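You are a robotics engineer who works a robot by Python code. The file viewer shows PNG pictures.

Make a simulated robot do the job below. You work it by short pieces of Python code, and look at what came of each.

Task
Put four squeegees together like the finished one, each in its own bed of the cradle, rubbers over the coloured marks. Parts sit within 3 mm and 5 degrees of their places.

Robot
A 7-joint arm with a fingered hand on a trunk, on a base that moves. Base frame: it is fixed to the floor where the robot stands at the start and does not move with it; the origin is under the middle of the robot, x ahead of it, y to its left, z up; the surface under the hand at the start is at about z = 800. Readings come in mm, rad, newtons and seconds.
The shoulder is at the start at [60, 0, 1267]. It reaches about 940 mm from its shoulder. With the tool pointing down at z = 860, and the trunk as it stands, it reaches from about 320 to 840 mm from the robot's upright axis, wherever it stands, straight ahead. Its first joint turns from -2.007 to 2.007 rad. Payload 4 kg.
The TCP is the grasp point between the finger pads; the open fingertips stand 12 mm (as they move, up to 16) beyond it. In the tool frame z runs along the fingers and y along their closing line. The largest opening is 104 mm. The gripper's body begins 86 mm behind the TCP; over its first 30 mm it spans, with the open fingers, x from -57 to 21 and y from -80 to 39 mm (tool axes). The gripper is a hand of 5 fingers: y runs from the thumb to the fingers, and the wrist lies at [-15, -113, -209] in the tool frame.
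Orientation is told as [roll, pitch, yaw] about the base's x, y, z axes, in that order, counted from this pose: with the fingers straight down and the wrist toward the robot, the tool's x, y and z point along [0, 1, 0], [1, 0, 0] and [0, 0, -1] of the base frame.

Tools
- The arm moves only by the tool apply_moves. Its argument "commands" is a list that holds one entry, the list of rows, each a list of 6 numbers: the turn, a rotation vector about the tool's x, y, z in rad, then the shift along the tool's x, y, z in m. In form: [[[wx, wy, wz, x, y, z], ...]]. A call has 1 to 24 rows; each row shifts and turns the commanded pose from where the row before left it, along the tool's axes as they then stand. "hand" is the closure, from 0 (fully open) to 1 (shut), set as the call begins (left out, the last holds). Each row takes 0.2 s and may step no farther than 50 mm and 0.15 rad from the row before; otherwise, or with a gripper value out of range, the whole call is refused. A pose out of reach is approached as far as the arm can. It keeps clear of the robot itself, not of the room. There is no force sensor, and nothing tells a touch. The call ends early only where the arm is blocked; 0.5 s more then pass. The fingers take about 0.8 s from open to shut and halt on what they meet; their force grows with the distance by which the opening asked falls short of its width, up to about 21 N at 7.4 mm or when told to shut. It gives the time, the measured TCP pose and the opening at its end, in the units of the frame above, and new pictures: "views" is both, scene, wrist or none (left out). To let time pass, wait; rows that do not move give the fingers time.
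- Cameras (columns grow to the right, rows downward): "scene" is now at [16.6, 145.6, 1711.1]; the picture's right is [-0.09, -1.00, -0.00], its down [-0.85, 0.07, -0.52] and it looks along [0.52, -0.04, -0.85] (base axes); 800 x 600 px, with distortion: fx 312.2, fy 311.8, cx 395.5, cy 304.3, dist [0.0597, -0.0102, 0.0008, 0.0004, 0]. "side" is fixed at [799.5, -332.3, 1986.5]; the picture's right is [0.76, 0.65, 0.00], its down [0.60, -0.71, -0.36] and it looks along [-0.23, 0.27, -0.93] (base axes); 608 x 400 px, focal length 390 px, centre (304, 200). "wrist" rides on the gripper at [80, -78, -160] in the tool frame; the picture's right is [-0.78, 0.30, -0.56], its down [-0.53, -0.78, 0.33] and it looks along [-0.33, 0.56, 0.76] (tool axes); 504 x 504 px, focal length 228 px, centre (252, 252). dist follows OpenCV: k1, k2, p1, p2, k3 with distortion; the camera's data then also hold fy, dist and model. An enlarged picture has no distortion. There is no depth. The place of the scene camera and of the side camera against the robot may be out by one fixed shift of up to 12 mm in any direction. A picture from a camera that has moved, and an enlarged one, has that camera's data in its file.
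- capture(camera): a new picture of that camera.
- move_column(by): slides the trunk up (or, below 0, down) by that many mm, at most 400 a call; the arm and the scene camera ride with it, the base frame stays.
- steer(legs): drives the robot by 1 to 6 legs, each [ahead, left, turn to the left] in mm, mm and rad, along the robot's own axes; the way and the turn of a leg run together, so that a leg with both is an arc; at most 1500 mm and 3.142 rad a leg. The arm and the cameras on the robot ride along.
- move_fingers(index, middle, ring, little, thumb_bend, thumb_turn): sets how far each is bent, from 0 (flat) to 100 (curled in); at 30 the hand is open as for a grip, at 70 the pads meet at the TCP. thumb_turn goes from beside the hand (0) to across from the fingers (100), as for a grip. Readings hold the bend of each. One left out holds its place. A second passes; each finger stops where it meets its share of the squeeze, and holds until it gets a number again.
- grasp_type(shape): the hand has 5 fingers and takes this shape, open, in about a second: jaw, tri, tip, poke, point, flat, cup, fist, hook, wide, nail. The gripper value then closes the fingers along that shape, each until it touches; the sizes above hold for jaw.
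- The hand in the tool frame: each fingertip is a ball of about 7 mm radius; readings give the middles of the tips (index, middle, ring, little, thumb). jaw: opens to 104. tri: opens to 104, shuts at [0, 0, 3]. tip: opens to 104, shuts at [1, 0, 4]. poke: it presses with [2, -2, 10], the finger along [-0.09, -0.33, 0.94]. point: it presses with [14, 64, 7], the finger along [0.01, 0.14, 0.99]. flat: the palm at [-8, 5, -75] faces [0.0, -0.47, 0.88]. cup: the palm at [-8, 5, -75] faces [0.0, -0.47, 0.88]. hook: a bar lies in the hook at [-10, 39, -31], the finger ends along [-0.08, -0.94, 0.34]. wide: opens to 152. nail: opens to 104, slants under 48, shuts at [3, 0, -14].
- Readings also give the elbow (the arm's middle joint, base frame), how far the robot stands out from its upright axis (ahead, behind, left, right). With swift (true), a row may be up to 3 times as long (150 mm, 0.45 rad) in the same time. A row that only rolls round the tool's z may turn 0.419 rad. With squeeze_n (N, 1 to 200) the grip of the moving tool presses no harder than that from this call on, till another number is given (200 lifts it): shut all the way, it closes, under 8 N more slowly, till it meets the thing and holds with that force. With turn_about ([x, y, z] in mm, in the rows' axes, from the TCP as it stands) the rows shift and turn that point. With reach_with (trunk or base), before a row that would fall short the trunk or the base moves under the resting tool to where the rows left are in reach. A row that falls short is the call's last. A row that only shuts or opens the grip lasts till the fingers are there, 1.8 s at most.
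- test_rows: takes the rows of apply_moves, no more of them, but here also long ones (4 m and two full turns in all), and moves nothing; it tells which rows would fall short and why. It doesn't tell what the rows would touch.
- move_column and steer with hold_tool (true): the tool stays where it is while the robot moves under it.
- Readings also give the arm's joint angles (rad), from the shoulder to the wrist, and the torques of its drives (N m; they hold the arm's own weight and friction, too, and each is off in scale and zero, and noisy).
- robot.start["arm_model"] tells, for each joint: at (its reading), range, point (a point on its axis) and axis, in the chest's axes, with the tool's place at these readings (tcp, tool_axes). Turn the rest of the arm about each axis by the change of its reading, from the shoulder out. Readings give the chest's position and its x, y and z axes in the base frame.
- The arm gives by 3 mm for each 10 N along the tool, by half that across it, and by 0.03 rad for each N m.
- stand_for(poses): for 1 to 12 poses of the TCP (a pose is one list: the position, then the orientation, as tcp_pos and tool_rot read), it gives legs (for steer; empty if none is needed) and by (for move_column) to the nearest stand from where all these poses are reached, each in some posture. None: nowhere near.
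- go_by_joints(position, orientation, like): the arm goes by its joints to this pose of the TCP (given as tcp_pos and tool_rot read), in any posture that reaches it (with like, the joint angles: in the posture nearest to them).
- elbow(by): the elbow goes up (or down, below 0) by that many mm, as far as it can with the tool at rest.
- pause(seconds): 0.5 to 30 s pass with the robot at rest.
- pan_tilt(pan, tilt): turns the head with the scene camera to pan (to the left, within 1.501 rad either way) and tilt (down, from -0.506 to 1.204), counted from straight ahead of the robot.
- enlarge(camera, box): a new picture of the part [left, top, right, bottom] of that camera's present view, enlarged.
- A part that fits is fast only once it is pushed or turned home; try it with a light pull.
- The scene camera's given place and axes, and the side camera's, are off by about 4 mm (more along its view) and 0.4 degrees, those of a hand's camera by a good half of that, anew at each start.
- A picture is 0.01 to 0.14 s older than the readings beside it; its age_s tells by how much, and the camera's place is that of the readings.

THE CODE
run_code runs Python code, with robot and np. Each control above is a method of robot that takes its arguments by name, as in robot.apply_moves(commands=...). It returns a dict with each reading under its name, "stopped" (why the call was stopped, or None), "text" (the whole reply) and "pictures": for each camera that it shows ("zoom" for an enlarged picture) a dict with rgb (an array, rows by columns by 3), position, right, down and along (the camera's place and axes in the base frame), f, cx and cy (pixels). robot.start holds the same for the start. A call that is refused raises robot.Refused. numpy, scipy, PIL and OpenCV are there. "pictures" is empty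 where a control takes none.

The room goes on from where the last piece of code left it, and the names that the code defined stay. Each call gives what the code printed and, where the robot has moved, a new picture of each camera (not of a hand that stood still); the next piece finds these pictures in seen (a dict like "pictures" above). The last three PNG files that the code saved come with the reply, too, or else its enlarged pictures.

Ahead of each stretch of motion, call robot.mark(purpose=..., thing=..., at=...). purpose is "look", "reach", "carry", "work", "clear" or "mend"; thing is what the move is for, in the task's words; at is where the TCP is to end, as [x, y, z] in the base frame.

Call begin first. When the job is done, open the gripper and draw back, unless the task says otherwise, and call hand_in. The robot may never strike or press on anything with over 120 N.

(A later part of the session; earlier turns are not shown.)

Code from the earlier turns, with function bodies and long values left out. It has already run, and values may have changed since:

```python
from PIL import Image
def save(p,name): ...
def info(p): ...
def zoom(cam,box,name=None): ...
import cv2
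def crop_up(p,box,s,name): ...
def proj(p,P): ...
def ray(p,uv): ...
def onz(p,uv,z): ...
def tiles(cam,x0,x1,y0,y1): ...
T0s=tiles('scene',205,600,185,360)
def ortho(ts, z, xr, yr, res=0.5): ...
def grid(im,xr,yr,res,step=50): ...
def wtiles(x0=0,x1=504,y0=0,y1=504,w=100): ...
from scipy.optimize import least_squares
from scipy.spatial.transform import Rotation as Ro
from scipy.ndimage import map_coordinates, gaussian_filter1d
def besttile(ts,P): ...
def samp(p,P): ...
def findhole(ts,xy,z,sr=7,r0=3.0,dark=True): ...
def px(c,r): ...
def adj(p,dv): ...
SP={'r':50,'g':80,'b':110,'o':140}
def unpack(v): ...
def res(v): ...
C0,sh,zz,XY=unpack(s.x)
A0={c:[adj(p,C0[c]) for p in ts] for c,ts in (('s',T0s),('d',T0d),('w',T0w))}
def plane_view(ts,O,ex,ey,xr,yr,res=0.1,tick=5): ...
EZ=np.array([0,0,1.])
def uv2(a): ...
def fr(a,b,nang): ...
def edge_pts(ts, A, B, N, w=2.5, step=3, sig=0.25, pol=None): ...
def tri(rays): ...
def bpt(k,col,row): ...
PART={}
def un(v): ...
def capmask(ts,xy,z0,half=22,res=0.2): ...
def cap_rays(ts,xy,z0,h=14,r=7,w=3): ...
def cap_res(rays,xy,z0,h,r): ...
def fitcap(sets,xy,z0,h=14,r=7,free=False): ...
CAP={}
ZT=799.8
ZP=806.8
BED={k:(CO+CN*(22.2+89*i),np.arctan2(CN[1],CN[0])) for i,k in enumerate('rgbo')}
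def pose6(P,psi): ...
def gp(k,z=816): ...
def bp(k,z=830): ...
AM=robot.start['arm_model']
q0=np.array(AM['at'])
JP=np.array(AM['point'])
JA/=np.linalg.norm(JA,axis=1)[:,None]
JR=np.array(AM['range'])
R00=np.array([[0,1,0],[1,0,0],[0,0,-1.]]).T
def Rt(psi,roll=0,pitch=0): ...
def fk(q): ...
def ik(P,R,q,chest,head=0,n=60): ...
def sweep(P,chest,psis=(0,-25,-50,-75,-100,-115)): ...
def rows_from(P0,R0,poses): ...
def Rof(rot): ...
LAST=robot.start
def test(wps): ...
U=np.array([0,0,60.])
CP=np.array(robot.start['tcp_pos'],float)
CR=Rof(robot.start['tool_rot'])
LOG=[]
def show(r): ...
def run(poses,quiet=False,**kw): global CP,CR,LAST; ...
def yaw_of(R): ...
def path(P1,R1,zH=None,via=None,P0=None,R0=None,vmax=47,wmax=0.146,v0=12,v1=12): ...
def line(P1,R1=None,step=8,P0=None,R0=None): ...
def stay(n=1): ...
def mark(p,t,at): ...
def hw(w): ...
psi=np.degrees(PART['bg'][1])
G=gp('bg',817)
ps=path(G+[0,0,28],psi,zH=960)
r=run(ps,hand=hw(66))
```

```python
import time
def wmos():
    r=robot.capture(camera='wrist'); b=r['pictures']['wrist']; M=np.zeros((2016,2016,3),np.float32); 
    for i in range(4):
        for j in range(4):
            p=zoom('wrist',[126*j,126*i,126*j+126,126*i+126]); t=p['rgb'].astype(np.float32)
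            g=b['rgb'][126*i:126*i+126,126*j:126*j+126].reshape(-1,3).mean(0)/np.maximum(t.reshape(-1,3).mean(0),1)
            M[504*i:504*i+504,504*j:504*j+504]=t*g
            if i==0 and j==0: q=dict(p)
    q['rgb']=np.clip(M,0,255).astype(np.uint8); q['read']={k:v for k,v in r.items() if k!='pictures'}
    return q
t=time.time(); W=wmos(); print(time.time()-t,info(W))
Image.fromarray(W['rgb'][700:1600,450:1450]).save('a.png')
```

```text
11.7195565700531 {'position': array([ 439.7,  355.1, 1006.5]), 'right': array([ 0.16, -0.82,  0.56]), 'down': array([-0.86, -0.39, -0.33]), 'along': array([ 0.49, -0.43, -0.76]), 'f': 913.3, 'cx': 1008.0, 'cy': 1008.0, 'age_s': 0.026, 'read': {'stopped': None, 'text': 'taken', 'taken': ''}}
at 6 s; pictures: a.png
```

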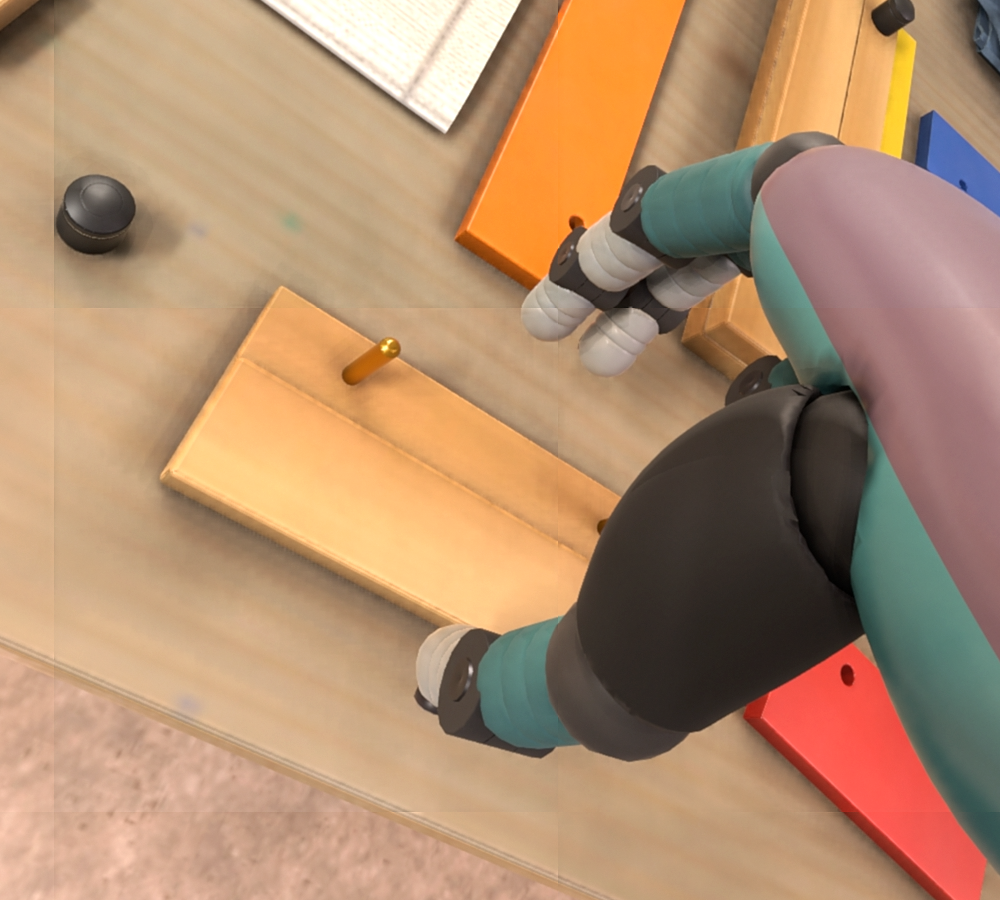

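```python
LEN={k:v+50 for k,v in SP.items()}
def T4(R,p): M=np.eye(4); M[:3,:3]=R; M[:3,3]=p; return M
def partT(c,a,z): n=uv2(a); return T4(np.stack([np.cross(n,EZ),n,EZ],1),[c[0],c[1],z])
def camT(p):
    M=np.stack([p['right'],p['down'],p['along']],1); U,S,Vt=np.linalg.svd(M); return T4(U@Vt,p['position'])
def setcam(p,T): q=dict(p); q['right'],q['down'],q['along']=T[:3,:3].T.copy(); q['position']=T[:3,3].copy(); return q
def xf(T,P): return np.asarray(P)@T[:3,:3].T+T[:3,3]
def D6(v): return T4(Ro.from_rotvec(v[3:6]).as_matrix(),v[:3])
def V6(T): return np.r_[T[:3,3],Ro.from_matrix(T[:3,:3]).as_rotvec()]
inv=np.linalg.inv
def seg(A,B,step=4,w=1.):
    A=np.array(A,float);B=np.array(B,float);L=np.linalg.norm(B-A); n=max(1,int(L/step)); return [(A+(B-A)*(i+.5)/n,(B-A)/L,w,min(step,L/n)/2) for i in range(n)]
def circ(c,r,a0=0,a1=2*np.pi,n=20,w=1.):
    return [(np.array(c)+r*uv2(a),uv2(a+np.pi/2),w,0.3) for a in a0+(a1-a0)*(np.arange(n)+.5)/n]
def boxe(o,t0,t1,n0,n1,z0,z1,bv,skip=(),w=1.):
    S=[]; b=bv; m=2
    for nm,vis,A,B in (('n0',o[1]<n0,[t0+m,n0+b],[t1-m,n0+b]),('n1',o[1]>n1,[t0+m,n1-b],[t1-m,n1-b]),('t0',o[0]<t0,[t0+b,n0+m],[t0+b,n1-m]),('t1',o[0]>t1,[t1-b,n0+m],[t1-b,n1-m])):
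        if nm in skip: continue
        if not vis: S+=seg(A+[z1-b],B+[z1-b],w=w)
        else:
            j=1 if nm[0]=='n' else 0; sl=abs(o[j]-A[j])/abs(o[2]-z1)
            if sl*(z1-z0)>1.8: S+=seg(A+[z0+b],B+[z0+b],w=w*0.5)+seg(A+[z1-b],B+[z1-b],w=w*0.5)
    return S
def pine(o,c,z0,z1,r=2.25,w=1.):
    d=un(np.r_[np.asarray(c)-o[:2],0]); e=np.cross(EZ,d); c=np.r_[c,0]; S=[]
    sl=np.linalg.norm(c[:2]-o[:2])/(o[2]-z1)
    if sl*(z1-z0)>1.5:
        for s in (1,-1): S+=seg(c+s*r*e+[0,0,z0+1],c+s*r*e+[0,0,z1-3.5],2,w)
    a=np.arctan2(d[1],d[0]); S+=circ(c+[0,0,z0],r,a+np.pi*0.6,a+np.pi*1.4,6,w)
    return S
def m_rubber(k): 
    L=LEN[k]/2; return lambda o: boxe(o,-L,L,-10,31,0,7,0.1)+sum([circ([s*SP[k]/2,0,7],3) for s in (1,-1)],[])
def m_cover(k):
    L=LEN[k]/2; return lambda o: boxe(o,-L,L,-11,11,3.5,10.5,0.15,('n0',),.7)+boxe(o,-L,L,-41,-11,0,10.5,0.35,('n1',),.5)+sum([circ([s*SP[k]/2,0,10.5],3) for s in (1,-1)],[])
def m_base(k):
    L=LEN[k]/2; return lambda o: boxe(o,-L,L,-11,11,0,7,0.15,('n0',))+boxe(o,-L,L,-41,-11,0,10.5,0.35,('n1',),.7)+sum([pine(o,[s*SP[k]/2,0],7,31) for s in (1,-1)],[])
def m_pins(k,z0=7): return lambda o: sum([pine(o,[s*SP[k]/2,0],z0,31) for s in (1,-1)],[])
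def m_cap(o,h=11.4,r=6.95):
    d=un(np.r_[-o[:2],0]); e=np.cross(EZ,d); a=np.arctan2(d[1],d[0])
    S=circ([0,0,0],r,a+np.pi/2,a+1.5*np.pi,14)+circ([0,0,h],r,a-np.pi/2,a+np.pi/2,14)
    for s in (1,-1): S+=seg(s*r*e+[0,0,1],s*r*e+[0,0,h-1],3)
    return S
def m_mark(k):
    h=LEN[k]/2-19.2; return lambda o: seg([-h+1,18.9,0],[h-1,18.9,0],3)+seg([-h+1,30.9,0],[h-1,30.9,0],3)+seg([h,20,0],[h,30,0],2)+seg([-h,20,0],[-h,30,0],2)
MODEL={'r':m_rubber,'c':m_cover,'b':m_base,'m':m_mark}
def model(k): return m_cap if k[0]=='k' else MODEL[k[0]](k[1])
OBJ={k:partT(c,a,ZT) for k,(c,a) in PART.items()}
OBJ.update({'k'+k:T4(np.eye(3),[*c,ZT]) for k,c in CAP.items()}); OBJ.update({'m'+k:partT(c,a,ZP+0.2) for k,(c,a) in BED.items()})
def handmask(W,tips):
    M=np.zeros((2016,2016),np.uint8); X=inv(T4(Rof(LAST['tool_rot']),LAST['tcp_pos']))@camT(W); q=setcam(W,X)
    poly=np.array([(1180,850),(1270,815),(1500,900),(1800,1130),(2016,1150),(2016,2016),(1580,2016),(1500,1650),(1400,1520),(1300,1350),(1140,1450),(1060,1470),(990,1420),(1000,1290),(1050,1170),(1160,1080),(1150,1000)])
    cv2.fillPoly(M,[poly],255)
    for i,kn in ((0,(1200,900)),(1,(1200,960)),(4,(1050,1380))):
        if tips[i][2]>-30: u=tuple(int(x) for x in proj(q,tips[i])); cv2.line(M,u,kn,255,100 if i<4 else 150)
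    u=proj(q,tips[0]); cv2.fillPoly(M,[np.array([u,u+[60,-150],(1200,840),(1200,1000)]).astype(int)],255)
    return M
def measure(ts,Tob,mod,win,gmin=6):
    o=xf(inv(Tob),ts[0]['position']); S=mod(o); out=[]
    if not S: return out
    P=np.array([s[0] for s in S]); T=np.array([s[1] for s in S]); Wt=np.array([s[2] for s in S]); HL=np.array([s[3] for s in S])
    Pw=xf(Tob,P); Tw=T@Tob[:3,:3].T; best=np.full(len(P),8.); idx=np.full(len(P),-1)
    for j,p in enumerate(ts):
        uv=proj(p,Pw); h,w=p['rgb'].shape[:2]; m=np.minimum(np.minimum(uv[:,0],w-uv[:,0]),np.minimum(uv[:,1],h-uv[:,1])); m[(Pw-p['position'])@p['along']<50]=-1
        s=m>best; best[s]=m[s]; idx[s]=j
    for j in set(idx)-{-1}:
        p=ts[j]; s=np.where(idx==j)[0]; uv=proj(p,Pw[s]); tv=proj(p,Pw[s]+Tw[s]*HL[s,None])-uv; nv=np.stack([-tv[:,1],tv[:,0]],1); nv/=np.linalg.norm(nv,axis=1)[:,None]+1e-9
        sc=p['f']/((Pw[s]-p['position'])@p['along']); wpx=max(2.5,win*np.median(sc)); g=np.arange(-wpx-3,wpx+3.01,0.25)
        Q=uv[:,None,None]+g[None,:,None,None]*nv[:,None,None]+np.linspace(-1,1,5)[None,None,:,None]*tv[:,None,None]-0.5
        sh=Q.shape[:3]; Q=Q.reshape(sh[0],-1,2).astype(np.float32)
        I=cv2.remap(p['rgb'],Q[...,0],Q[...,1],cv2.INTER_CUBIC,borderMode=cv2.BORDER_REPLICATE).astype(np.float32).reshape(*sh,3).mean(2)
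        G=np.linalg.norm(gaussian_filter1d(I,4,axis=1,order=1,mode='nearest'),axis=2)*4
        G2=G*np.exp(-0.5*(g/(wpx*1.2))**2); G2[:,abs(g)>wpx]=0; i=G2.argmax(1)
        for a in range(len(s)):
            b=i[a]
            while 0<b<len(g)-1 and max(G[a,b-1],G[a,b+1])>G[a,b]: b+=1 if G[a,b+1]>G[a,b-1] else -1
            if b<=0 or b>=len(g)-1 or abs(g[b])>wpx or G[a,b]<gmin: continue
            d=0.5*(G[a,b-1]-G[a,b+1])/(G[a,b-1]-2*G[a,b]+G[a,b+1]-1e-9); m=uv[a]+(g[b]+0.25*d)*nv[a]
            if 'mask' in p and p['mask'][int(np.clip(m[1],0,p['mask'].shape[0]-1)),int(np.clip(m[0],0,p['mask'].shape[1]-1))]: continue
            out.append((P[s[a]],np.array([(m[0]-p['cx'])/p['f'],(m[1]-p['cy'])/p['f']]),nv[a],Wt[s[a]]*min(1,G[a,b]/15)*p['f'],j,m))
    return out
def pack(ms): return tuple(np.array([m[i] for m in ms]) for i in range(4))
def eres(Tco,pk):
    X=xf(Tco,pk[0]); return ((X[:,:2]/X[:,2:]-pk[1])*pk[2]).sum(1)*pk[3]
def pnp(ts,keys,T0=None,wins=(6,3,1.5,0.8),sp=3,sr=0.01,vb=True):
    T0=camT(ts[0]) if T0 is None else T0; T=T0.copy(); v=np.zeros(6)
    for win in wins:
        tt=[setcam(p,T) for p in ts]; ms={k:measure(tt,OBJ[k],model(k),win) for k in keys}; ms={k:m for k,m in ms.items() if len(m)>5}; pk={k:pack(m) for k,m in ms.items()}
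        f=lambda v: np.concatenate([eres(inv(T0@D6(v))@OBJ[k],pk[k]) for k in pk]+[v[:3]/sp*2,v[3:]/sr*2])
        s=least_squares(f,v,loss='cauchy',f_scale=max(0.6,win),x_scale=[1,1,1,.005,.005,.005]); v=s.x; T=T0@D6(v)
    if vb: print('pnp dv',v[:3],np.degrees(v[3:]),' '.join('%s:%d/%.1f'%(k,len(pk[k][0]),np.median(abs(eres(inv(T)@OBJ[k],pk[k])))) for k in pk))
    return [setcam(p,T) for p in ts]
def draw(p,items,name,box=None,s=1):
    im=p['rgb'].copy()
    if box is None:
        uv=np.vstack([proj(p,xf(T,np.array([x[0] for x in m(xf(inv(T),p['position']))]))) for T,m in items]); box=[*(uv.min(0)-40),*(uv.max(0)+40)]
    b=[int(np.clip(x,0,im.shape[1-i%2])) for i,x in enumerate(box)]; im=cv2.resize(im[b[1]:b[3],b[0]:b[2]],None,fx=s,fy=s,interpolation=cv2.INTER_CUBIC if s>=1 else cv2.INTER_AREA)
    for j,(T,m) in enumerate(items):
        for u in proj(p,xf(T,np.array([x[0] for x in m(xf(inv(T),p['position']))]))):
            if np.all(abs(u)<5000): cv2.circle(im,tuple(int(x) for x in ((u-b[:2])*s-0.5)*16),16,[(0,255,255),(255,0,255)][j==0],-1,cv2.LINE_AA,4)
    if name: Image.fromarray(im).save(name)
    return im
W['mask']=handmask(W,LAST['fingertips'])
keys=['bg','br','kB','kC','ro','rr','co','cr','rb','kE','kF']
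Wc=pnp([W],keys)
draw(Wc[0],[(OBJ[k],model(k)) for k in keys],'a.png',[0,100,1500,1650],0.7)
Tt=T4(Rof(LAST['tool_rot']),LAST['tcp_pos']); HE0=inv(Tt)@camT(W); print(HE0); Tv=camT(Wc[0])@inv(HE0); print('tool by vision',Tv[:3,3],np.degrees(V6(Tv@inv(Tt))[3:]))
```

```text
pnp dv [ 0.25 -1.06  1.03] [-0.02 -0.1  -0.05] bg:77/0.5 br:134/0.6 kC:32/0.5 ro:180/0.2 rr:73/0.3 co:208/0.1 cr:132/0.1 rb:27/0.3 kE:34/0.5 kF:34/0.4
[[  -0.78   -0.54   -0.33   80.13]
 [   0.3    -0.78    0.56  -77.85]
 [  -0.56    0.33    0.76 -158.74]
 [   0.      0.      0.      1.  ]]
tool by vision [503.42 262.7  847.12] [0.06 0.08 0.06]
at 6 s; pictures: a.png
```

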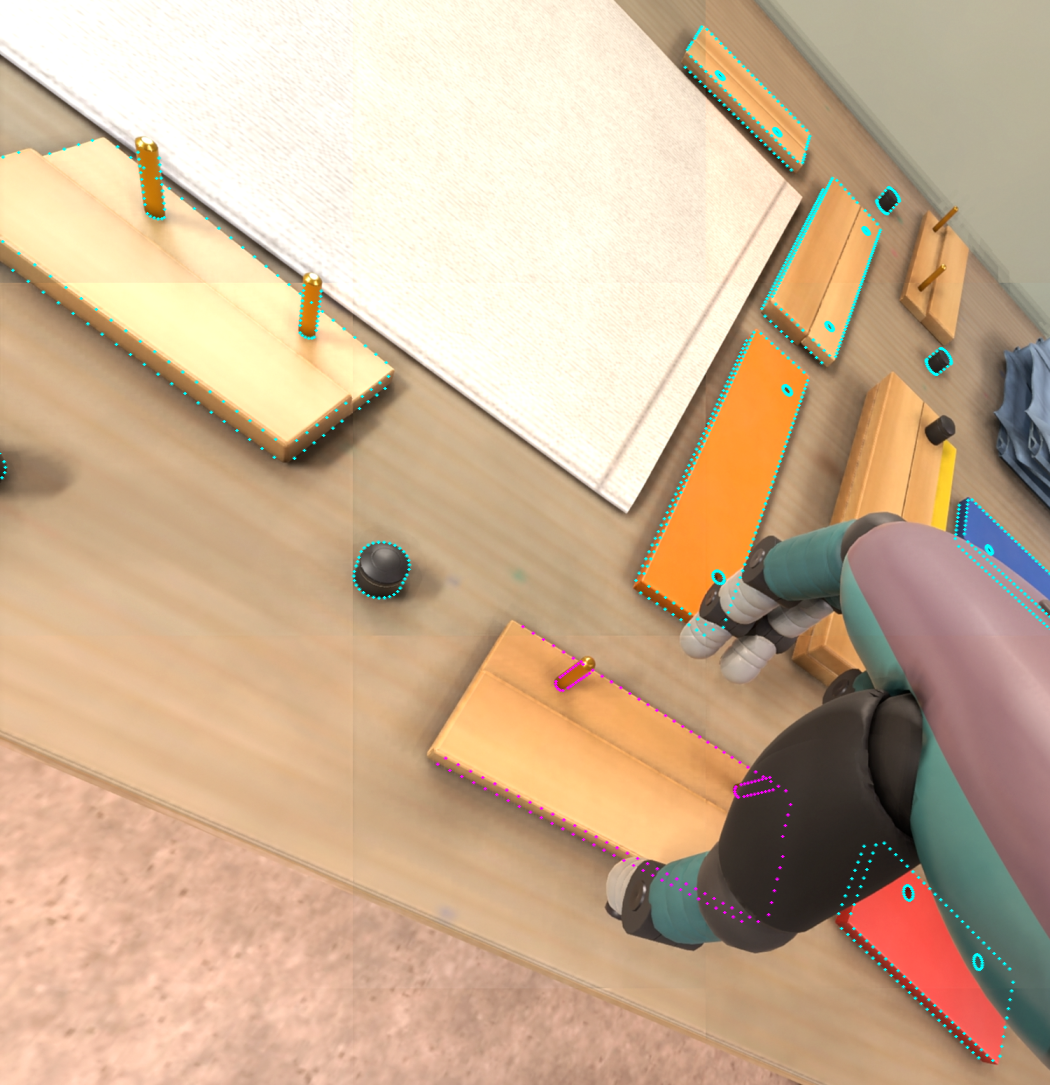

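```python
HE=inv(T4(Rof(robot.start['tool_rot']),robot.start['tcp_pos']))@camT(robot.start['pictures']['wrist']); print(HE[:3,3])
def drawtips(W,tips,name,X=None,box=(820,900,1180,1480),s=2):
    q=setcam(W,HE if X is None else X); im=cv2.resize(W['rgb'][box[1]:box[3],box[0]:box[2]],None,fx=s,fy=s,interpolation=cv2.INTER_CUBIC)
    for i in (0,1,4):
        c=np.array(tips[i]); d=un(c-q['position']); e1=un(np.cross(d,EZ)); e2=np.cross(d,e1)
        for a in np.linspace(0,6.28,40):
            u=(proj(q,c+7*(np.cos(a)*e1+np.sin(a)*e2))-box[:2])*s; cv2.circle(im,(int(u[0]),int(u[1])),1,(255,0,255),-1)
    if name: Image.fromarray(im).save(name)
    return im
drawtips(W,LAST['fingertips'],'a.png')
save(zoom('side',[325,125,385,165]),'b.png')
print(LAST['text'])
```

```text
[  80.    -77.14 -159.48]
time_s: 5.8
tcp_pos: [502.1, 262.7, 847.6]
tool_rot: [0.001, 0.001, -0.177]
gripper_width: 65.7
shape: tri
bend: [45.0, 44.0, 95.0, 96.0, 45.0, 99.0]
fingertips: [[8.1, 38.6, 3.5], [-9.5, 40.1, 4.4], [-25.6, -7.5, -54.9], [-35.4, -8.4, -61.9], [0.1, -41.4, 3.1]]
joint angles: [-1.045, 1.276, -0.443, 1.669, 1.199, -0.169, -0.066]
joint torques: [1.28, -14.11, -5.23, -1.17, -0.1, -0.7, 0.01]
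elbow: [226.3, 287.9, 1368.5]
joints allow a turn about the tool's z of: [0.0, -4.189]
trunk travel left (down, up): [-847.0, 143.0]
robot x, y, heading: [1.0, 0.9, -0.003]
stands out: [571.0, 276.0, 364.0, 276.0]
chest position: [1.1, 2.0, 1266.1]
chest axes: [[1.0, 0.0, -0.0013], [0.0, 1.0, -0.002], [0.0013, 0.002, 1.0]]
head pan, tilt: [-0.086, 1.019]
at 6 s; pictures: a.png, b.png
```

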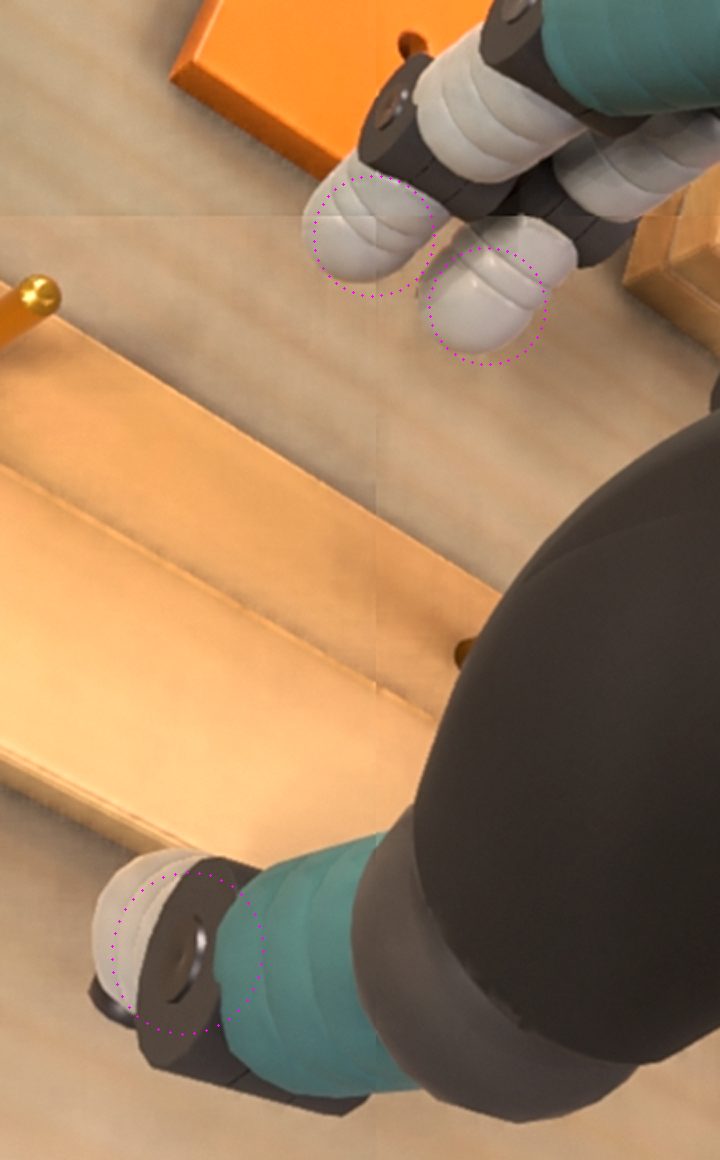

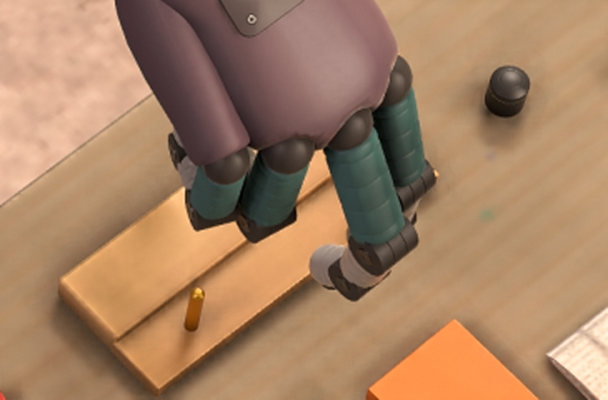

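```python
def sync(Wc):
    global CP,CR
    T=camT(Wc[0])@inv(HE); CP,CR=T[:3,3].copy(),T[:3,:3].copy(); return T
def rd(): return T4(Rof(LAST['tool_rot']),LAST['tcp_pos'])
sync(Wc); print(CP,LAST['tcp_pos'])
G=gp('bg',811.6)-Rt(psi)@[1,0,0]
mark('reach','base of the green squeegee',G)
ps=line(G+[0,0,8],psi,14); ps+=line(G,psi,4,*ps[-1]); r=run(ps); print(r['fingertips'],r['joint torques'])
r=run(stay(),hand=1,squeeze_n=10); print(r['fingertips'],r['joint torques'])
```

```text
[503.34 262.75 846.74] [502.1, 262.7, 847.6]
t 6.9 tcp [501.2, 255.3, 812.2] rot [ -0.06  -0.06 -10.6 ] w 65.9 stop None | meas-cmd [-2.46 -2.87  0.6 ] [-0.07 -0.05 -0.28]
[[8.1, 38.6, 3.5], [-9.5, 40.1, 4.4], [-25.6, -7.5, -54.9], [-35.4, -8.4, -61.9], [0.1, -41.4, 3.1]] [0.78, -13.21, -3.18, -1.31, -0.1, -0.61, 0.12]
t 7.9 tcp [501.1, 255.5, 812.2] rot [ -0.06  -0.06 -10.54] w 49.6 stop None | meas-cmd [-2.56 -2.67  0.6 ] [-0.07 -0.05 -0.22]
[[10.0, 30.3, 3.9], [-8.4, 29.9, 3.7], [-25.6, -7.5, -54.9], [-35.4, -8.4, -61.9], [0.0, -34.3, 2.1]] [1.64, -13.55, -2.62, -0.38, -0.29, -0.49, 0.03]
at 8 s; pictures: scene, wrist, side
```

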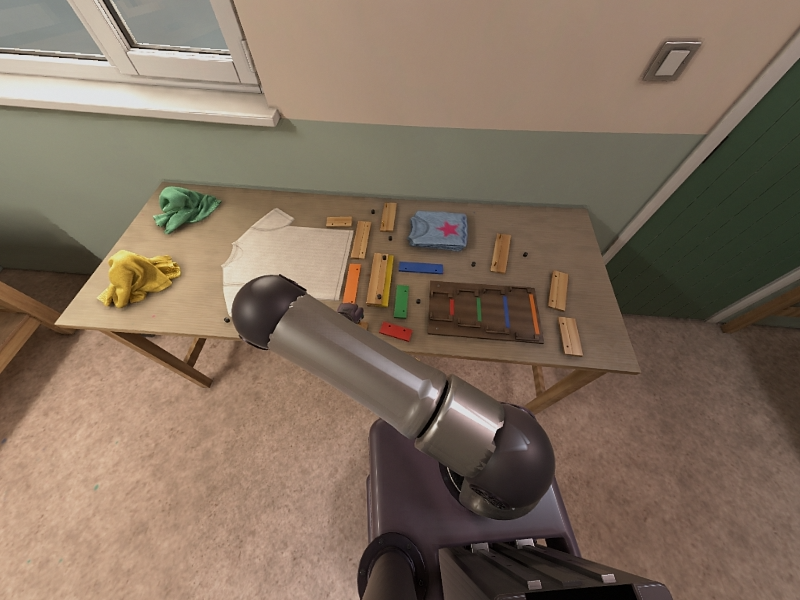

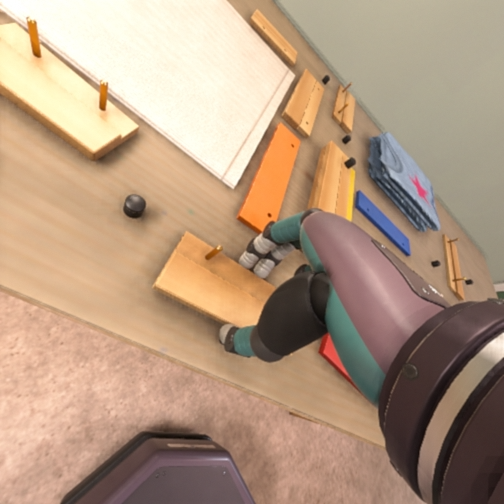

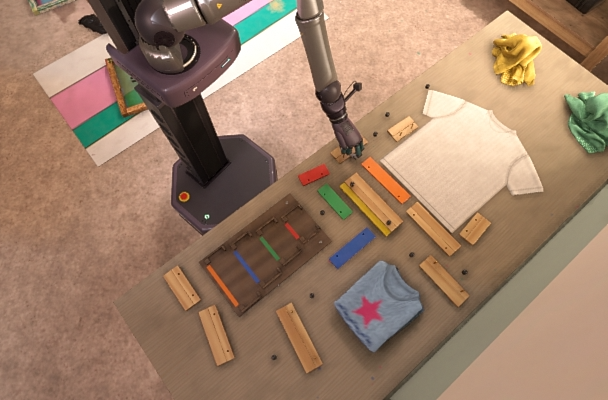

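```python
def fitobj(sets,mod,T0,wins=(4,2,1,0.7),sig=(3,3,3,.05,.05,.05),vb=True,cen=(0,0,0)):
    Cn=T4(np.eye(3),cen); v=np.zeros(6); sig=np.array(sig,float); TT=lambda v:T0@Cn@D6(v)@inv(Cn)
    for win in wins:
        T=TT(v); ms=[measure(ts,T,mod,win) for ts in sets]; pk=[(inv(camT(ts[0])),pack(m)) for ts,m in zip(sets,ms) if len(m)>3]
        f=lambda v: np.concatenate([eres(c@TT(v),p) for c,p in pk]+[v/sig*0.7])
        s=least_squares(f,v,loss='cauchy',f_scale=max(0.6,win),x_scale=[1,1,1,.005,.005,.005]); v=s.x
    if vb:
        cov=inv(s.jac.T@s.jac)*0.7**2*4
        print('fit dv',v[:3],np.degrees(v[3:]),'sd',np.sqrt(np.diag(cov))[:3],np.degrees(np.sqrt(np.diag(cov))[3:]),['%d/%.1f'%(len(p[0]),np.median(abs(eres(c@TT(v),p)))) for c,p in pk])
    return TT(v)
def pT(T): return np.round(T[:3,3],2),np.round(np.degrees(Ro.from_matrix(T[:3,:3]).as_euler('xyz')),2)
VIS=[]
def look(keys,T0=None,**kw):
    global W,Wc
    W=wmos(); W['mask']=handmask(W,LAST['fingertips']); Wc=pnp([W],keys,**kw); T=camT(Wc[0])@inv(HE); Tr=camT(W)@inv(HE)
    VIS.append((Tr,T)); print('tool vis',T[:3,3],'yaw %.2f'%yaw_of(T[:3,:3]),'tilt',np.degrees(V6(T4(T[:3,:3]@Rt(yaw_of(T[:3,:3])).T,[0,0,0]))[3:5]),'vis-read',T[:3,3]-Tr[:3,3],np.degrees(V6(T@inv(Tr))[3:]))
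    return T
Tv=look(['br','kB','kC','ro','rr','co','cr','rb','kE','kF'])
Tb=fitobj([Wc],model('bg'),OBJ['bg']); print(pT(Tb),pT(OBJ['bg']))
INH=inv(Tv)@Tb; print(INH)
draw(Wc[0],[(Tb,model('bg'))],'a.png',s=1.5);
```

```text
pnp dv [ 0.49 -1.55  0.29] [ 0.05 -0.11 -0.1 ] br:123/0.8 kC:31/0.6 ro:193/0.1 rr:32/0.2 co:203/0.2 cr:132/0.2 rb:143/0.1 kE:34/0.6 kF:32/0.4
tool vis [503.52 256.53 812.1 ] yaw -10.48 tilt [-0.09 -0.06] vis-read [1.64 0.36 0.43] [0.05 0.04 0.13]
fit dv [-1.34 -3.05  1.47] [-0.89  0.48  0.91] sd [1.03 1.86 2.99] [2.87 1.48 0.94] ['48/0.1']
(array([515.83, 258.34, 801.27]), array([ -0.89,   0.49, -99.41])) (array([518.59, 256.47, 799.8 ]), array([   0.  ,    0.  , -100.32]))
[[-1.    0.02 -0.01  4.03]
 [ 0.02  1.    0.02 11.76]
 [ 0.01  0.02 -1.   10.83]
 [ 0.    0.    0.    1.  ]]
at 8 s; pictures: a.png
```

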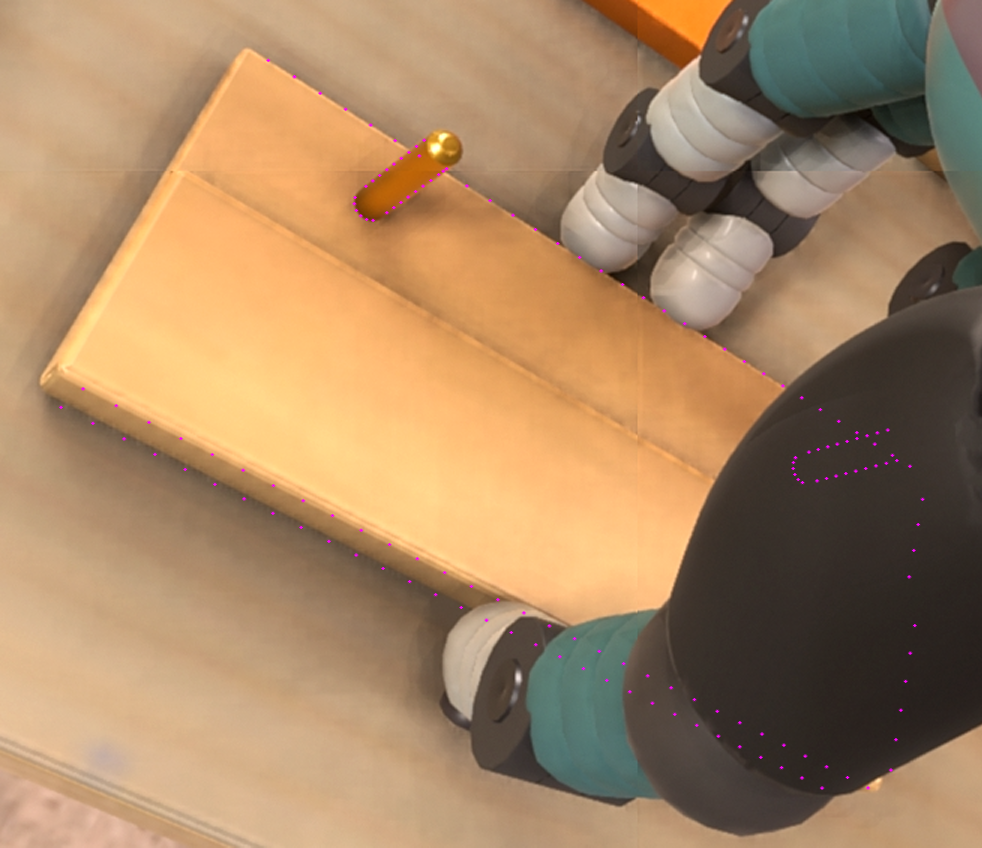

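```python
def boxe(o,t0,t1,n0,n1,z0,z1,bv,skip=(),w=1.):
    S=[]; b=bv; m=2
    for nm,vis,A,B in (('n0',o[1]<n0,[t0+m,n0+b],[t1-m,n0+b]),('n1',o[1]>n1,[t0+m,n1-b],[t1-m,n1-b]),('t0',o[0]<t0,[t0+b,n0+m],[t0+b,n1-m]),('t1',o[0]>t1,[t1-b,n0+m],[t1-b,n1-m])):
        if nm in skip: continue
        j=1 if nm[0]=='n' else 0; sl=abs(o[j]-A[j])/abs(o[2]-z1); st=4 if j else 3
        k=np.sin(np.arctan(sl)); rb=bv/0.29   # rounded edge: silhouette inset
        if not vis:
            A=list(A);B=list(B); sg=1 if nm[1]=='0' else -1; e=(n0 if nm=='n0' else n1 if nm=='n1' else t0 if nm=='t0' else t1)+sg*rb*(1-np.sqrt(1-k*k)); A[j]=B[j]=e
            S+=seg(A+[z1-rb*(1-k)],B+[z1-rb*(1-k)],st,w)
        else:
            if sl*(z1-z0)>1.8: S+=seg(A+[z1-b],B+[z1-b],st,w*(0.7 if bv<0.2 else 0.3))
            A=list(A);B=list(B); sg=1 if nm[1]=='0' else -1; e=(n0 if nm=='n0' else n1 if nm=='n1' else t0 if nm=='t0' else t1)+sg*rb*(1-np.sqrt(1-k*k)); A[j]=B[j]=e
            S+=seg(A+[z0+rb*(1-k)],B+[z0+rb*(1-k)],st,w*0.6)
    return S
def pine(o,c,z0,z1,r=2.25,w=1.):
    d=un(np.r_[np.asarray(c)-o[:2],0]); e=np.cross(EZ,d); c=np.r_[c,0]; S=[]
    sl=np.linalg.norm(c[:2]-o[:2])/(o[2]-z1)
    if sl*(z1-z0)>2.5:
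        for s in (1,-1): S+=seg(c+s*r*e+[0,0,z0+1],c+s*r*e+[0,0,z1-4],max(2,0.8/sl),w)
    a=np.arctan2(d[1],d[0]); S+=circ(c+[0,0,z0],r,a+np.pi*0.55,a+np.pi*1.45,8,w)
    cc=c+[0,0,z1-r]; v=un(cc-o); up=un(np.cross(v,e)); up*=np.sign(up[2])
    for b in np.linspace(-1.3,1.3,8): S.append((cc+r*(np.cos(b)*up+np.sin(b)*e),-np.sin(b)*up+np.cos(b)*e,w*0.7,0.2))
    return S
def fview(cam,Ps,pad=8):
    b=robot.capture(camera=cam)['pictures'][cam]; uv=proj(b,np.array(Ps)); lo=uv.min(0)-pad; hi=uv.max(0)+pad; Hh,Ww=b['rgb'].shape[:2]
    w,h=(132,99) if cam=='scene' else (100,66); out=[]
    nx=max(1,int(np.ceil((hi[0]-lo[0]-8)/(w-8)))); ny=max(1,int(np.ceil((hi[1]-lo[1]-8)/(h-8))))
    xs=np.linspace(lo[0],hi[0]-w,nx) if nx>1 else [(lo[0]+hi[0]-w)/2]; ys=np.linspace(lo[1],hi[1]-h,ny) if ny>1 else [(lo[1]+hi[1]-h)/2]
    for y in ys:
        for x in xs:
            x=int(np.clip(x,0,Ww-w)); yy=int(np.clip(y,0,Hh-h)); out.append(zoom(cam,[x,yy,x+w,yy+h]))
    if cam=='side': return [adj(p,C0['d']) for p in out]
    return [setcam(p,camT(p)@SCX) for p in out]
SCX=inv(camT(T0s[0]))@camT(A0['s'][0])
def corners(T,k): L=LEN[k[1]]/2; return xf(T,[[s*L,n,z] for s in (1,-1) for n in (-41,31) for z in (0,30)])
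Tb=fitobj([Wc],model('bg'),Tb); print(pT(Tb))
D=fview('side',corners(Tb,'bg')); print(len(D))
Tb2=fitobj([Wc,D],model('bg'),Tb,wins=(2,1,0.7)); print(pT(Tb2))
a=draw(Wc[0],[(Tb2,model('bg'))],None,s=1); b=draw(D[0],[(Tb2,model('bg'))],None,s=2)
def hcat(ims,name):
    h=max(i.shape[0] for i in ims); Image.fromarray(np.hstack([np.pad(i,((0,h-i.shape[0]),(0,4),(0,0))) for i in ims])).save(name)
hcat([a,b],'a.png')
```

```text
fit dv [ 1.03  2.23 -3.36] [ 2.62 -0.87 -0.38] sd [0.22 0.62 1.01] [1.14 0.65 0.41] ['82/0.2']
(array([517.82, 256.99, 797.87]), array([  1.73,  -0.38, -99.8 ]))
1
fit dv [-0.26 -0.89  1.33] [-1.63  0.46  0.11] sd [0.12 0.15 0.26] [0.59 0.3  0.16] ['87/0.4', '126/0.2']
(array([516.94, 257.41, 799.17]), array([  0.11,   0.08, -99.69]))
at 8 s; pictures: a.png
```

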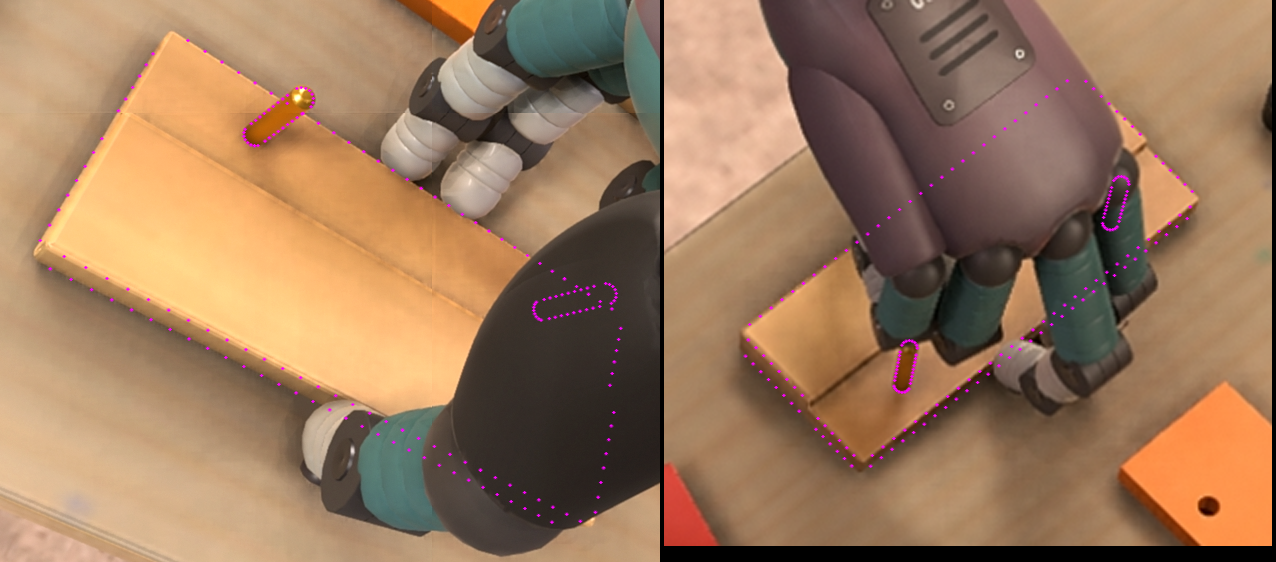

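```python
for k in OBJ:
    sets=[A0['s'],A0['d'],A0['w']]+([Wc] if k in ('br','kC','ro','co','cr','rb') else [])
    T=fitobj(sets,model(k),OBJ[k],wins=(1.5,0.8,0.6),sig=(3,3,3,1e-4,1e-4,.05 if k[0]!='k' else 1e-4),vb=False)
    d=V6(inv(OBJ[k])@T); print(k,d[:3],'%.2f'%np.degrees(d[5]),end=' | ')
# residuals by edge, outward positive, for bases, covers and rubbers
def edgeres(sets,k,T):
    out={}
    for nm,ts in sets.items():
        ms=measure(ts,T,model(k),0.9)
        if len(ms)<5: continue
        pk=pack(ms); Tc=inv(camT(ts[0]))@T; X=xf(Tc,pk[0]); e=-((X[:,:2]/X[:,2:]-pk[1])*pk[2]).sum(1)
        for P,ee,nv in zip(pk[0],e,pk[2]):
            L=LEN[k[1]]/2
            if abs(P[0])>L-1.3: key=('t',round(P[2])); dv=np.array([np.sign(P[0]),0,0])
            elif abs(P[1])>5: key=('n%d'%round(P[1]),round(P[2])); dv=np.array([0,np.sign(P[1]),0])
            else: continue
            Y=xf(Tc,np.array([P,P+dv*0.1])); g=(Y[1,:2]/Y[1,2]-Y[0,:2]/Y[0,2])@nv/0.1
            out.setdefault((nm,)+key,[]).append(ee/g)
    return {k:round(float(np.median(v)),2) for k,v in out.items() if len(v)>5}
print()
for k in ('br','bo','bb','cb','co','rg','ro'): print(k,edgeres(dict(s=A0['s'],d=A0['d']),k,OBJ[k]))
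```

```text
br [-0.62  0.28 -0.51] 0.11 | bg [-0.51  0.43 -0.75] -0.00 | bb [ 0.39  0.34 -0.62] -0.17 | bo [ 0.25  0.01 -0.56] 0.00 | rr [ 0.1  -0.03  0.05] -0.02 | rg [ 0.   -0.04  0.09] -0.08 | rb [-0.07 -0.02 -0.02] 0.01 | ro [-0.01 -0.02  0.17] -0.01 | cr [-0.09 -0.01 -0.01] -0.01 | cg [ 0.02 -0.04 -0.25] 0.01 | cb [ 0.01  0.03 -0.18] 0.03 | co [ 0.06  0.07 -0.06] -0.00 | kA [0.02 0.03 0.03] -0.00 | kB [ 0.03  0.03 -0.04] 0.00 | kC [ 0.04 -0.05  0.11] -0.00 | kD [ 0.04  0.01 -0.13] -0.00 | kE [ 0.1   0.07 -0.14] -0.00 | kF [ 0.2   0.09 -0.17] 0.00 | kG [ 0.09 -0.03 -0.19] 0.00 | kH [ 0.11 -0.07 -0.22] 0.00 | mr [-0.15 -0.17  0.6 ] -0.01 | mg [-0.06 -0.07  0.57] -0.04 | mb [ 0.05 -0.02  0.61] 0.00 | mo [ 0.05 -0.02  0.61] 0.01 | 
br {('s', 'n11', 7): -0.12, ('s', 't', 7): -0.13, ('s', 't', 0): -0.66, ('s', 'n-41', 10): 0.25, ('s', 'n-41', 1): -0.35, ('s', 't', 10): -0.14, ('s', 't', 1): -0.6, ('d', 'n11', 7): 0.44, ('d', 'n11', 0): -1.54, ('d', 'n-41', 10): -0.63, ('d', 't', 7): -0.02, ('d', 't', 10): -0.01, ('d', 't', 1): -0.62}
bo {('s', 'n11', 0): -0.49, ('s', 't', 7): 0.1, ('s', 't', 0): 0.75, ('s', 'n-41', 10): -0.13, ('s', 't', 10): 0.23, ('d', 'n11', 6): -0.05, ('d', 't', 7): -0.16, ('d', 'n-41', 9): -0.08, ('d', 't', 9): -0.17}
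bb {('s', 'n11', 7): 0.21, ('s', 't', 7): 0.29, ('s', 't', 0): -0.62, ('s', 'n-41', 1): -1.07, ('s', 't', 10): 0.33, ('d', 'n11', 7): 0.08, ('d', 't', 1): -0.56, ('d', 'n-41', 10): -0.02, ('d', 'n-41', 1): -0.36, ('d', 't', 7): 0.14, ('d', 't', 9): 0.12}
cb {('s', 'n11', 10): 0.07, ('s', 'n11', 4): -0.02, ('s', 't', 10): -0.01, ('s', 'n-41', 10): -0.23, ('s', 't', 4): -0.28, ('s', 't', 0): -0.46, ('d', 'n11', 4): -0.94, ('d', 't', 4): -0.33, ('d', 'n-41', 10): -0.24, ('d', 't', 1): -0.65, ('d', 't', 10): -0.19}
co {('s', 'n11', 4): -1.35, ('s', 't', 10): 0.14, ('s', 't', 4): -0.13, ('s', 'n-41', 10): -0.16, ('s', 't', 0): 0.62, ('d', 'n11', 10): 0.16, ('d', 'n11', 4): 0.06, ('d', 't', 10): -0.0, ('d', 'n-41', 10): -0.06, ('d', 't', 9): -0.17}
rg {('s', 'n-10', 0): -0.0, ('s', 'n31', 7): -0.06, ('s', 't', 7): -0.01, ('s', 't', 0): 0.26, ('d', 'n-10', 7): 0.06, ('d', 'n31', 7): 0.03, ('d', 't', 7): -0.08, ('d', 't', 0): -1.32}
ro {('s', 'n-10', 0): -1.41, ('s', 'n31', 7): -0.07, ('s', 't', 7): -0.04, ('s', 't', 0): 0.25, ('d', 'n-10', 7): -0.0, ('d', 'n-10', 0): 0.19, ('d', 'n31', 7): 0.06, ('d', 't', 0): -0.61, ('d', 't', 7): -0.05}
at 8 s; pictures: none, as the robot has not moved
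```

```python
W1=Wc
def pinfit(k,sets):
    T0=OBJ[k]; v=np.array([0,0,0,7,31,2.25])
    def mod(v): return lambda o: sum([pine(o,[s*SP[k[1]]/2,0],v[3],v[4],v[5]) for s in (1,-1)],[])
    best=[]
    for z1 in (29.5,30,30.5,31):
        for r in (2.1,2.25,2.4):
            for z0 in (6.4,7):
                m=mod([0,0,0,z0,z1,r]); T=fitobj(sets,m,T0,wins=(0.8,),sig=(3,3,1e-3,1e-4,1e-4,.05),vb=False)
                e=np.concatenate([eres(inv(camT(ts[0]))@T,pack(ms)) for ts in sets for ms in [measure(ts,T,m,0.8)] if len(ms)>3]); best.append((round(float(np.mean(np.log1p((e/.4)**2))),3),z0,z1,r))
    return sorted(best)[:4]
print(pinfit('br',[A0['s'],A0['d'],W1])); print(pinfit('bo',[A0['s'],A0['d'],A0['w']])); print(pinfit('bb',[A0['s'],A0['d'],A0['w']]))
```

```text
[(0.646, 6.4, 31, 2.4), (0.648, 6.4, 30.5, 2.4), (0.652, 7, 31, 2.4), (0.791, 6.4, 30, 2.4)]
[(0.42, 6.4, 31, 2.4), (0.458, 6.4, 30.5, 2.4), (0.474, 6.4, 29.5, 2.4), (0.519, 6.4, 31, 2.25)]
[(0.311, 6.4, 29.5, 2.4), (0.354, 6.4, 30, 2.4), (0.397, 6.4, 31, 2.4), (0.401, 6.4, 30, 2.25)]
at 8 s; pictures: none, as the robot has not moved
```

```python
def pinfit(k,sets):
    T0=OBJ[k]
    def mod(v): return lambda o: sum([pine(o,[s*SP[k[1]]/2,0],v[3],v[4],v[5]) for s in (1,-1)],[])
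    best=[]
    for z1 in (29.5,30,30.5,31,31.5):
        for r in (2.4,2.5,2.6):
            for z0 in (6.0,6.5,7):
                m=mod([0,0,0,z0,z1,r]); T=fitobj(sets,m,T0,wins=(0.8,),sig=(3,3,1e-3,1e-4,1e-4,.05),vb=False)
                e=np.concatenate([eres(inv(camT(ts[0]))@T,pack(ms)) for ts in sets for ms in [measure(ts,T,m,0.8)] if len(ms)>3]); best.append((round(float(np.mean(np.log1p((e/.4)**2))),3),z0,z1,r))
    return sorted(best)[:4]
print(pinfit('br',[A0['s'],A0['d'],W1])); print(pinfit('bo',[A0['s'],A0['d'],A0['w']])); print(pinfit('bg',[A0['s'],A0['d']]))
a=draw(W1[0],[(OBJ['br'],m_pins('r'))],None,s=3); Image.fromarray(a).save('a.png')
```

```text
[(0.562, 6.5, 31, 2.4), (0.585, 6.5, 30.5, 2.4), (0.652, 7, 31, 2.4), (0.679, 6.5, 31.5, 2.4)]
[(0.423, 6.5, 31, 2.4), (0.458, 6.5, 30.5, 2.4), (0.458, 6.5, 31.5, 2.4), (0.472, 6.5, 29.5, 2.4)]
[(0.285, 6.5, 30, 2.4), (0.289, 6.5, 29.5, 2.4), (0.303, 6.5, 30.5, 2.4), (0.348, 6.5, 31, 2.4)]
at 8 s; pictures: a.png
```

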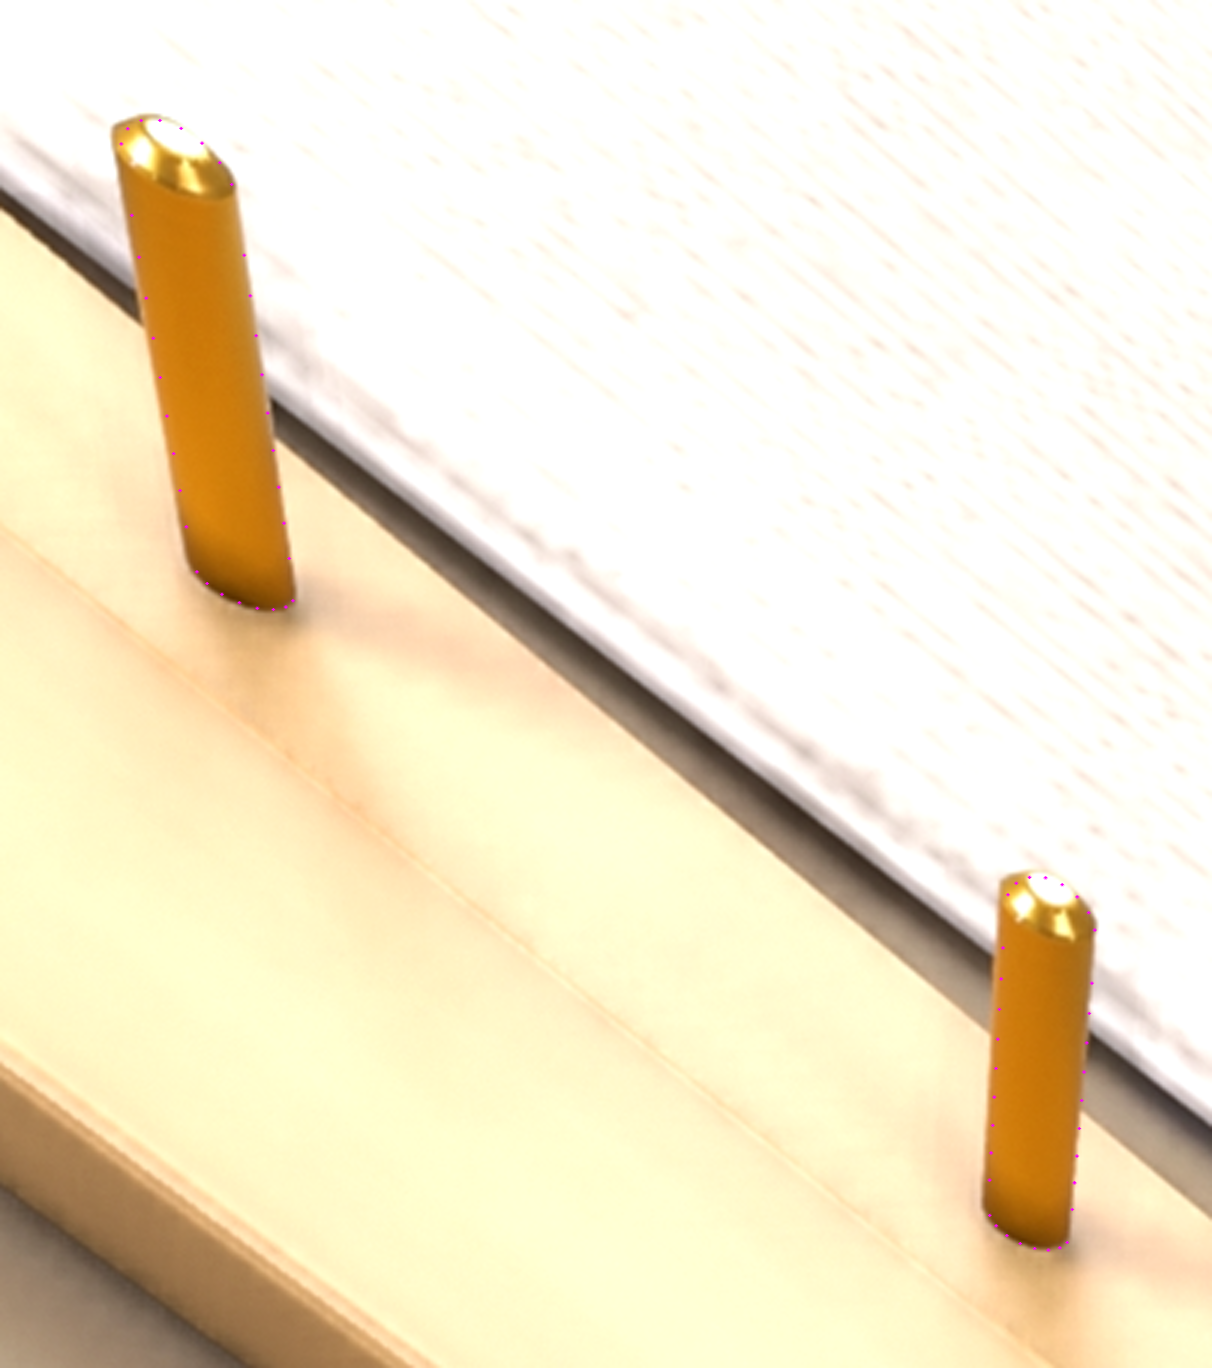

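```python
def pine(o,c,z0,z1=30.3,r=2.4,w=1.):
    d=un(np.r_[np.asarray(c)-o[:2],0]); e=np.cross(EZ,d); c=np.r_[c,0]; S=[]
    sl=np.linalg.norm(c[:2]-o[:2])/(o[2]-z1); a=np.arctan2(d[1],d[0])
    if sl*(z1-z0)>2.5:
        for s in (1,-1): S+=seg(c+s*r*e+[0,0,z0+1],c+s*r*e+[0,0,z1-2.5],max(2,0.8/sl),w)
    S+=circ(c+[0,0,z0],r,a+np.pi*0.55,a+np.pi*1.45,8,w)
    for b in np.linspace(-1.3,1.3,8):
        rr,z=(r,z1-1.3) if 1.3*sl*np.cos(b)<1.1 else (1.3,z1)
        S.append((c+[0,0,z]+rr*uv2(a+b),uv2(a+b+np.pi/2),w*0.6,0.2))
    return S
def m_base(k):
    L=LEN[k]/2; return lambda o: boxe(o,-L,L,-11,11,0,6.8,0.15,('n0',))+boxe(o,-L,L,-41,-11,0,10.3,0.35,('n1',),.7)+sum([pine(o,[s*SP[k]/2,0],6.7) for s in (1,-1)],[])
def m_pins(k,z0=6.7): return lambda o: sum([pine(o,[s*SP[k]/2,0],z0) for s in (1,-1)],[])
MODEL['b']=m_base
import inspect
_boxe=boxe
def boxe(o,t0,t1,n0,n1,z0,z1,bv,skip=(),w=1.):
    return [(P,T,ww*(0.5 if P[2]<z0+1.5 else 1),h) for P,T,ww,h in _boxe(o,t0,t1,n0,n1,z0,z1,bv,skip,w)]
ZP=807.6
for k in OBJ:
    if k[0] in 'bm':
        sets=[A0['s'],A0['d'],A0['w']]+([W1] if k=='br' else [])
        T0=OBJ[k].copy(); T0[2,3]=ZP if k[0]=='m' else ZT
        OBJ[k]=fitobj(sets,model(k),T0,wins=(1.5,0.8,0.6),sig=(3,3,1e-3,1e-4,1e-4,.05),vb=False); print(k,pT(OBJ[k]))
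Tb=fitobj([Wc,D],model('bg'),Tb2,wins=(2,1,0.7)); print(pT(Tb))
Tv=sync(Wc); INH=inv(Tv)@Tb
BEDT={k:partT(c,a,ZP) for k,(c,a) in BED.items()}
def Tz(z,n=0,t=0): return T4(np.eye(3),[t,n,z])
def tool_for(Tpart): T=Tpart@inv(INH); return T[:3,3],T[:3,:3]
P,R=tool_for(BEDT['g']@Tz(18,1))
mark('carry','base of the green squeegee',tool_for(BEDT['g'])[0])
ps=path(P,R,zH=885,v0=8,v1=6); print(len(ps)); r=run(ps); print(r['fingertips'],r['joint angles'],r['chest position'])
```

```text
br (array([614.96, 436.  , 799.8 ]), array([  -0.  ,   -0.  , -104.59]))
bg (array([519.07, 256.83, 799.8 ]), array([   0.  ,    0.  , -100.33]))
bb (array([1001.1 ,  100.51,  799.8 ]), array([ -0. ,  -0. , -10.4]))
bo (array([ 773.88, -304.79,  799.8 ]), array([ -0.  ,  -0.  , -21.67]))
mr (array([551.72, -68.21, 807.6 ]), array([  0.  ,  -0.  , 169.68]))
mg (array([ 535.68, -155.86,  807.6 ]), array([ -0.  ,  -0.  , 169.64]))
mb (array([ 519.64, -243.45,  807.6 ]), array([  0.  ,   0.  , 169.69]))
mo (array([ 503.71, -331.01,  807.6 ]), array([  0.  ,   0.  , 169.69]))
fit dv [-0.02 -0.02  0.29] [ 0.04 -0.01 -0.03] sd [0.13 0.15 0.27] [0.61 0.3  0.16] ['89/0.2', '127/0.2']
(array([516.92, 257.44, 799.45]), array([  0.14,   0.06, -99.72]))
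15
t 11.5 tcp [532.1, -146.2, 836.4] rot [  -0.11   -0.17 -101.18] w 40.0 stop None | meas-cmd [-2.58 -2.68 -1.88] [-0.24  0.02 -0.12]
[[9.4, 25.0, 3.5], [-8.0, 28.0, 3.4], [-24.8, -4.5, -65.1], [-36.9, -5.2, -70.9], [0.2, -30.3, 3.2]] [-0.67, 1.829, -1.203, 1.428, 1.121, 0.871, 1.278] [2.0, 1.8, 1269.5]
at 11 s; pictures: scene, wrist, side
```

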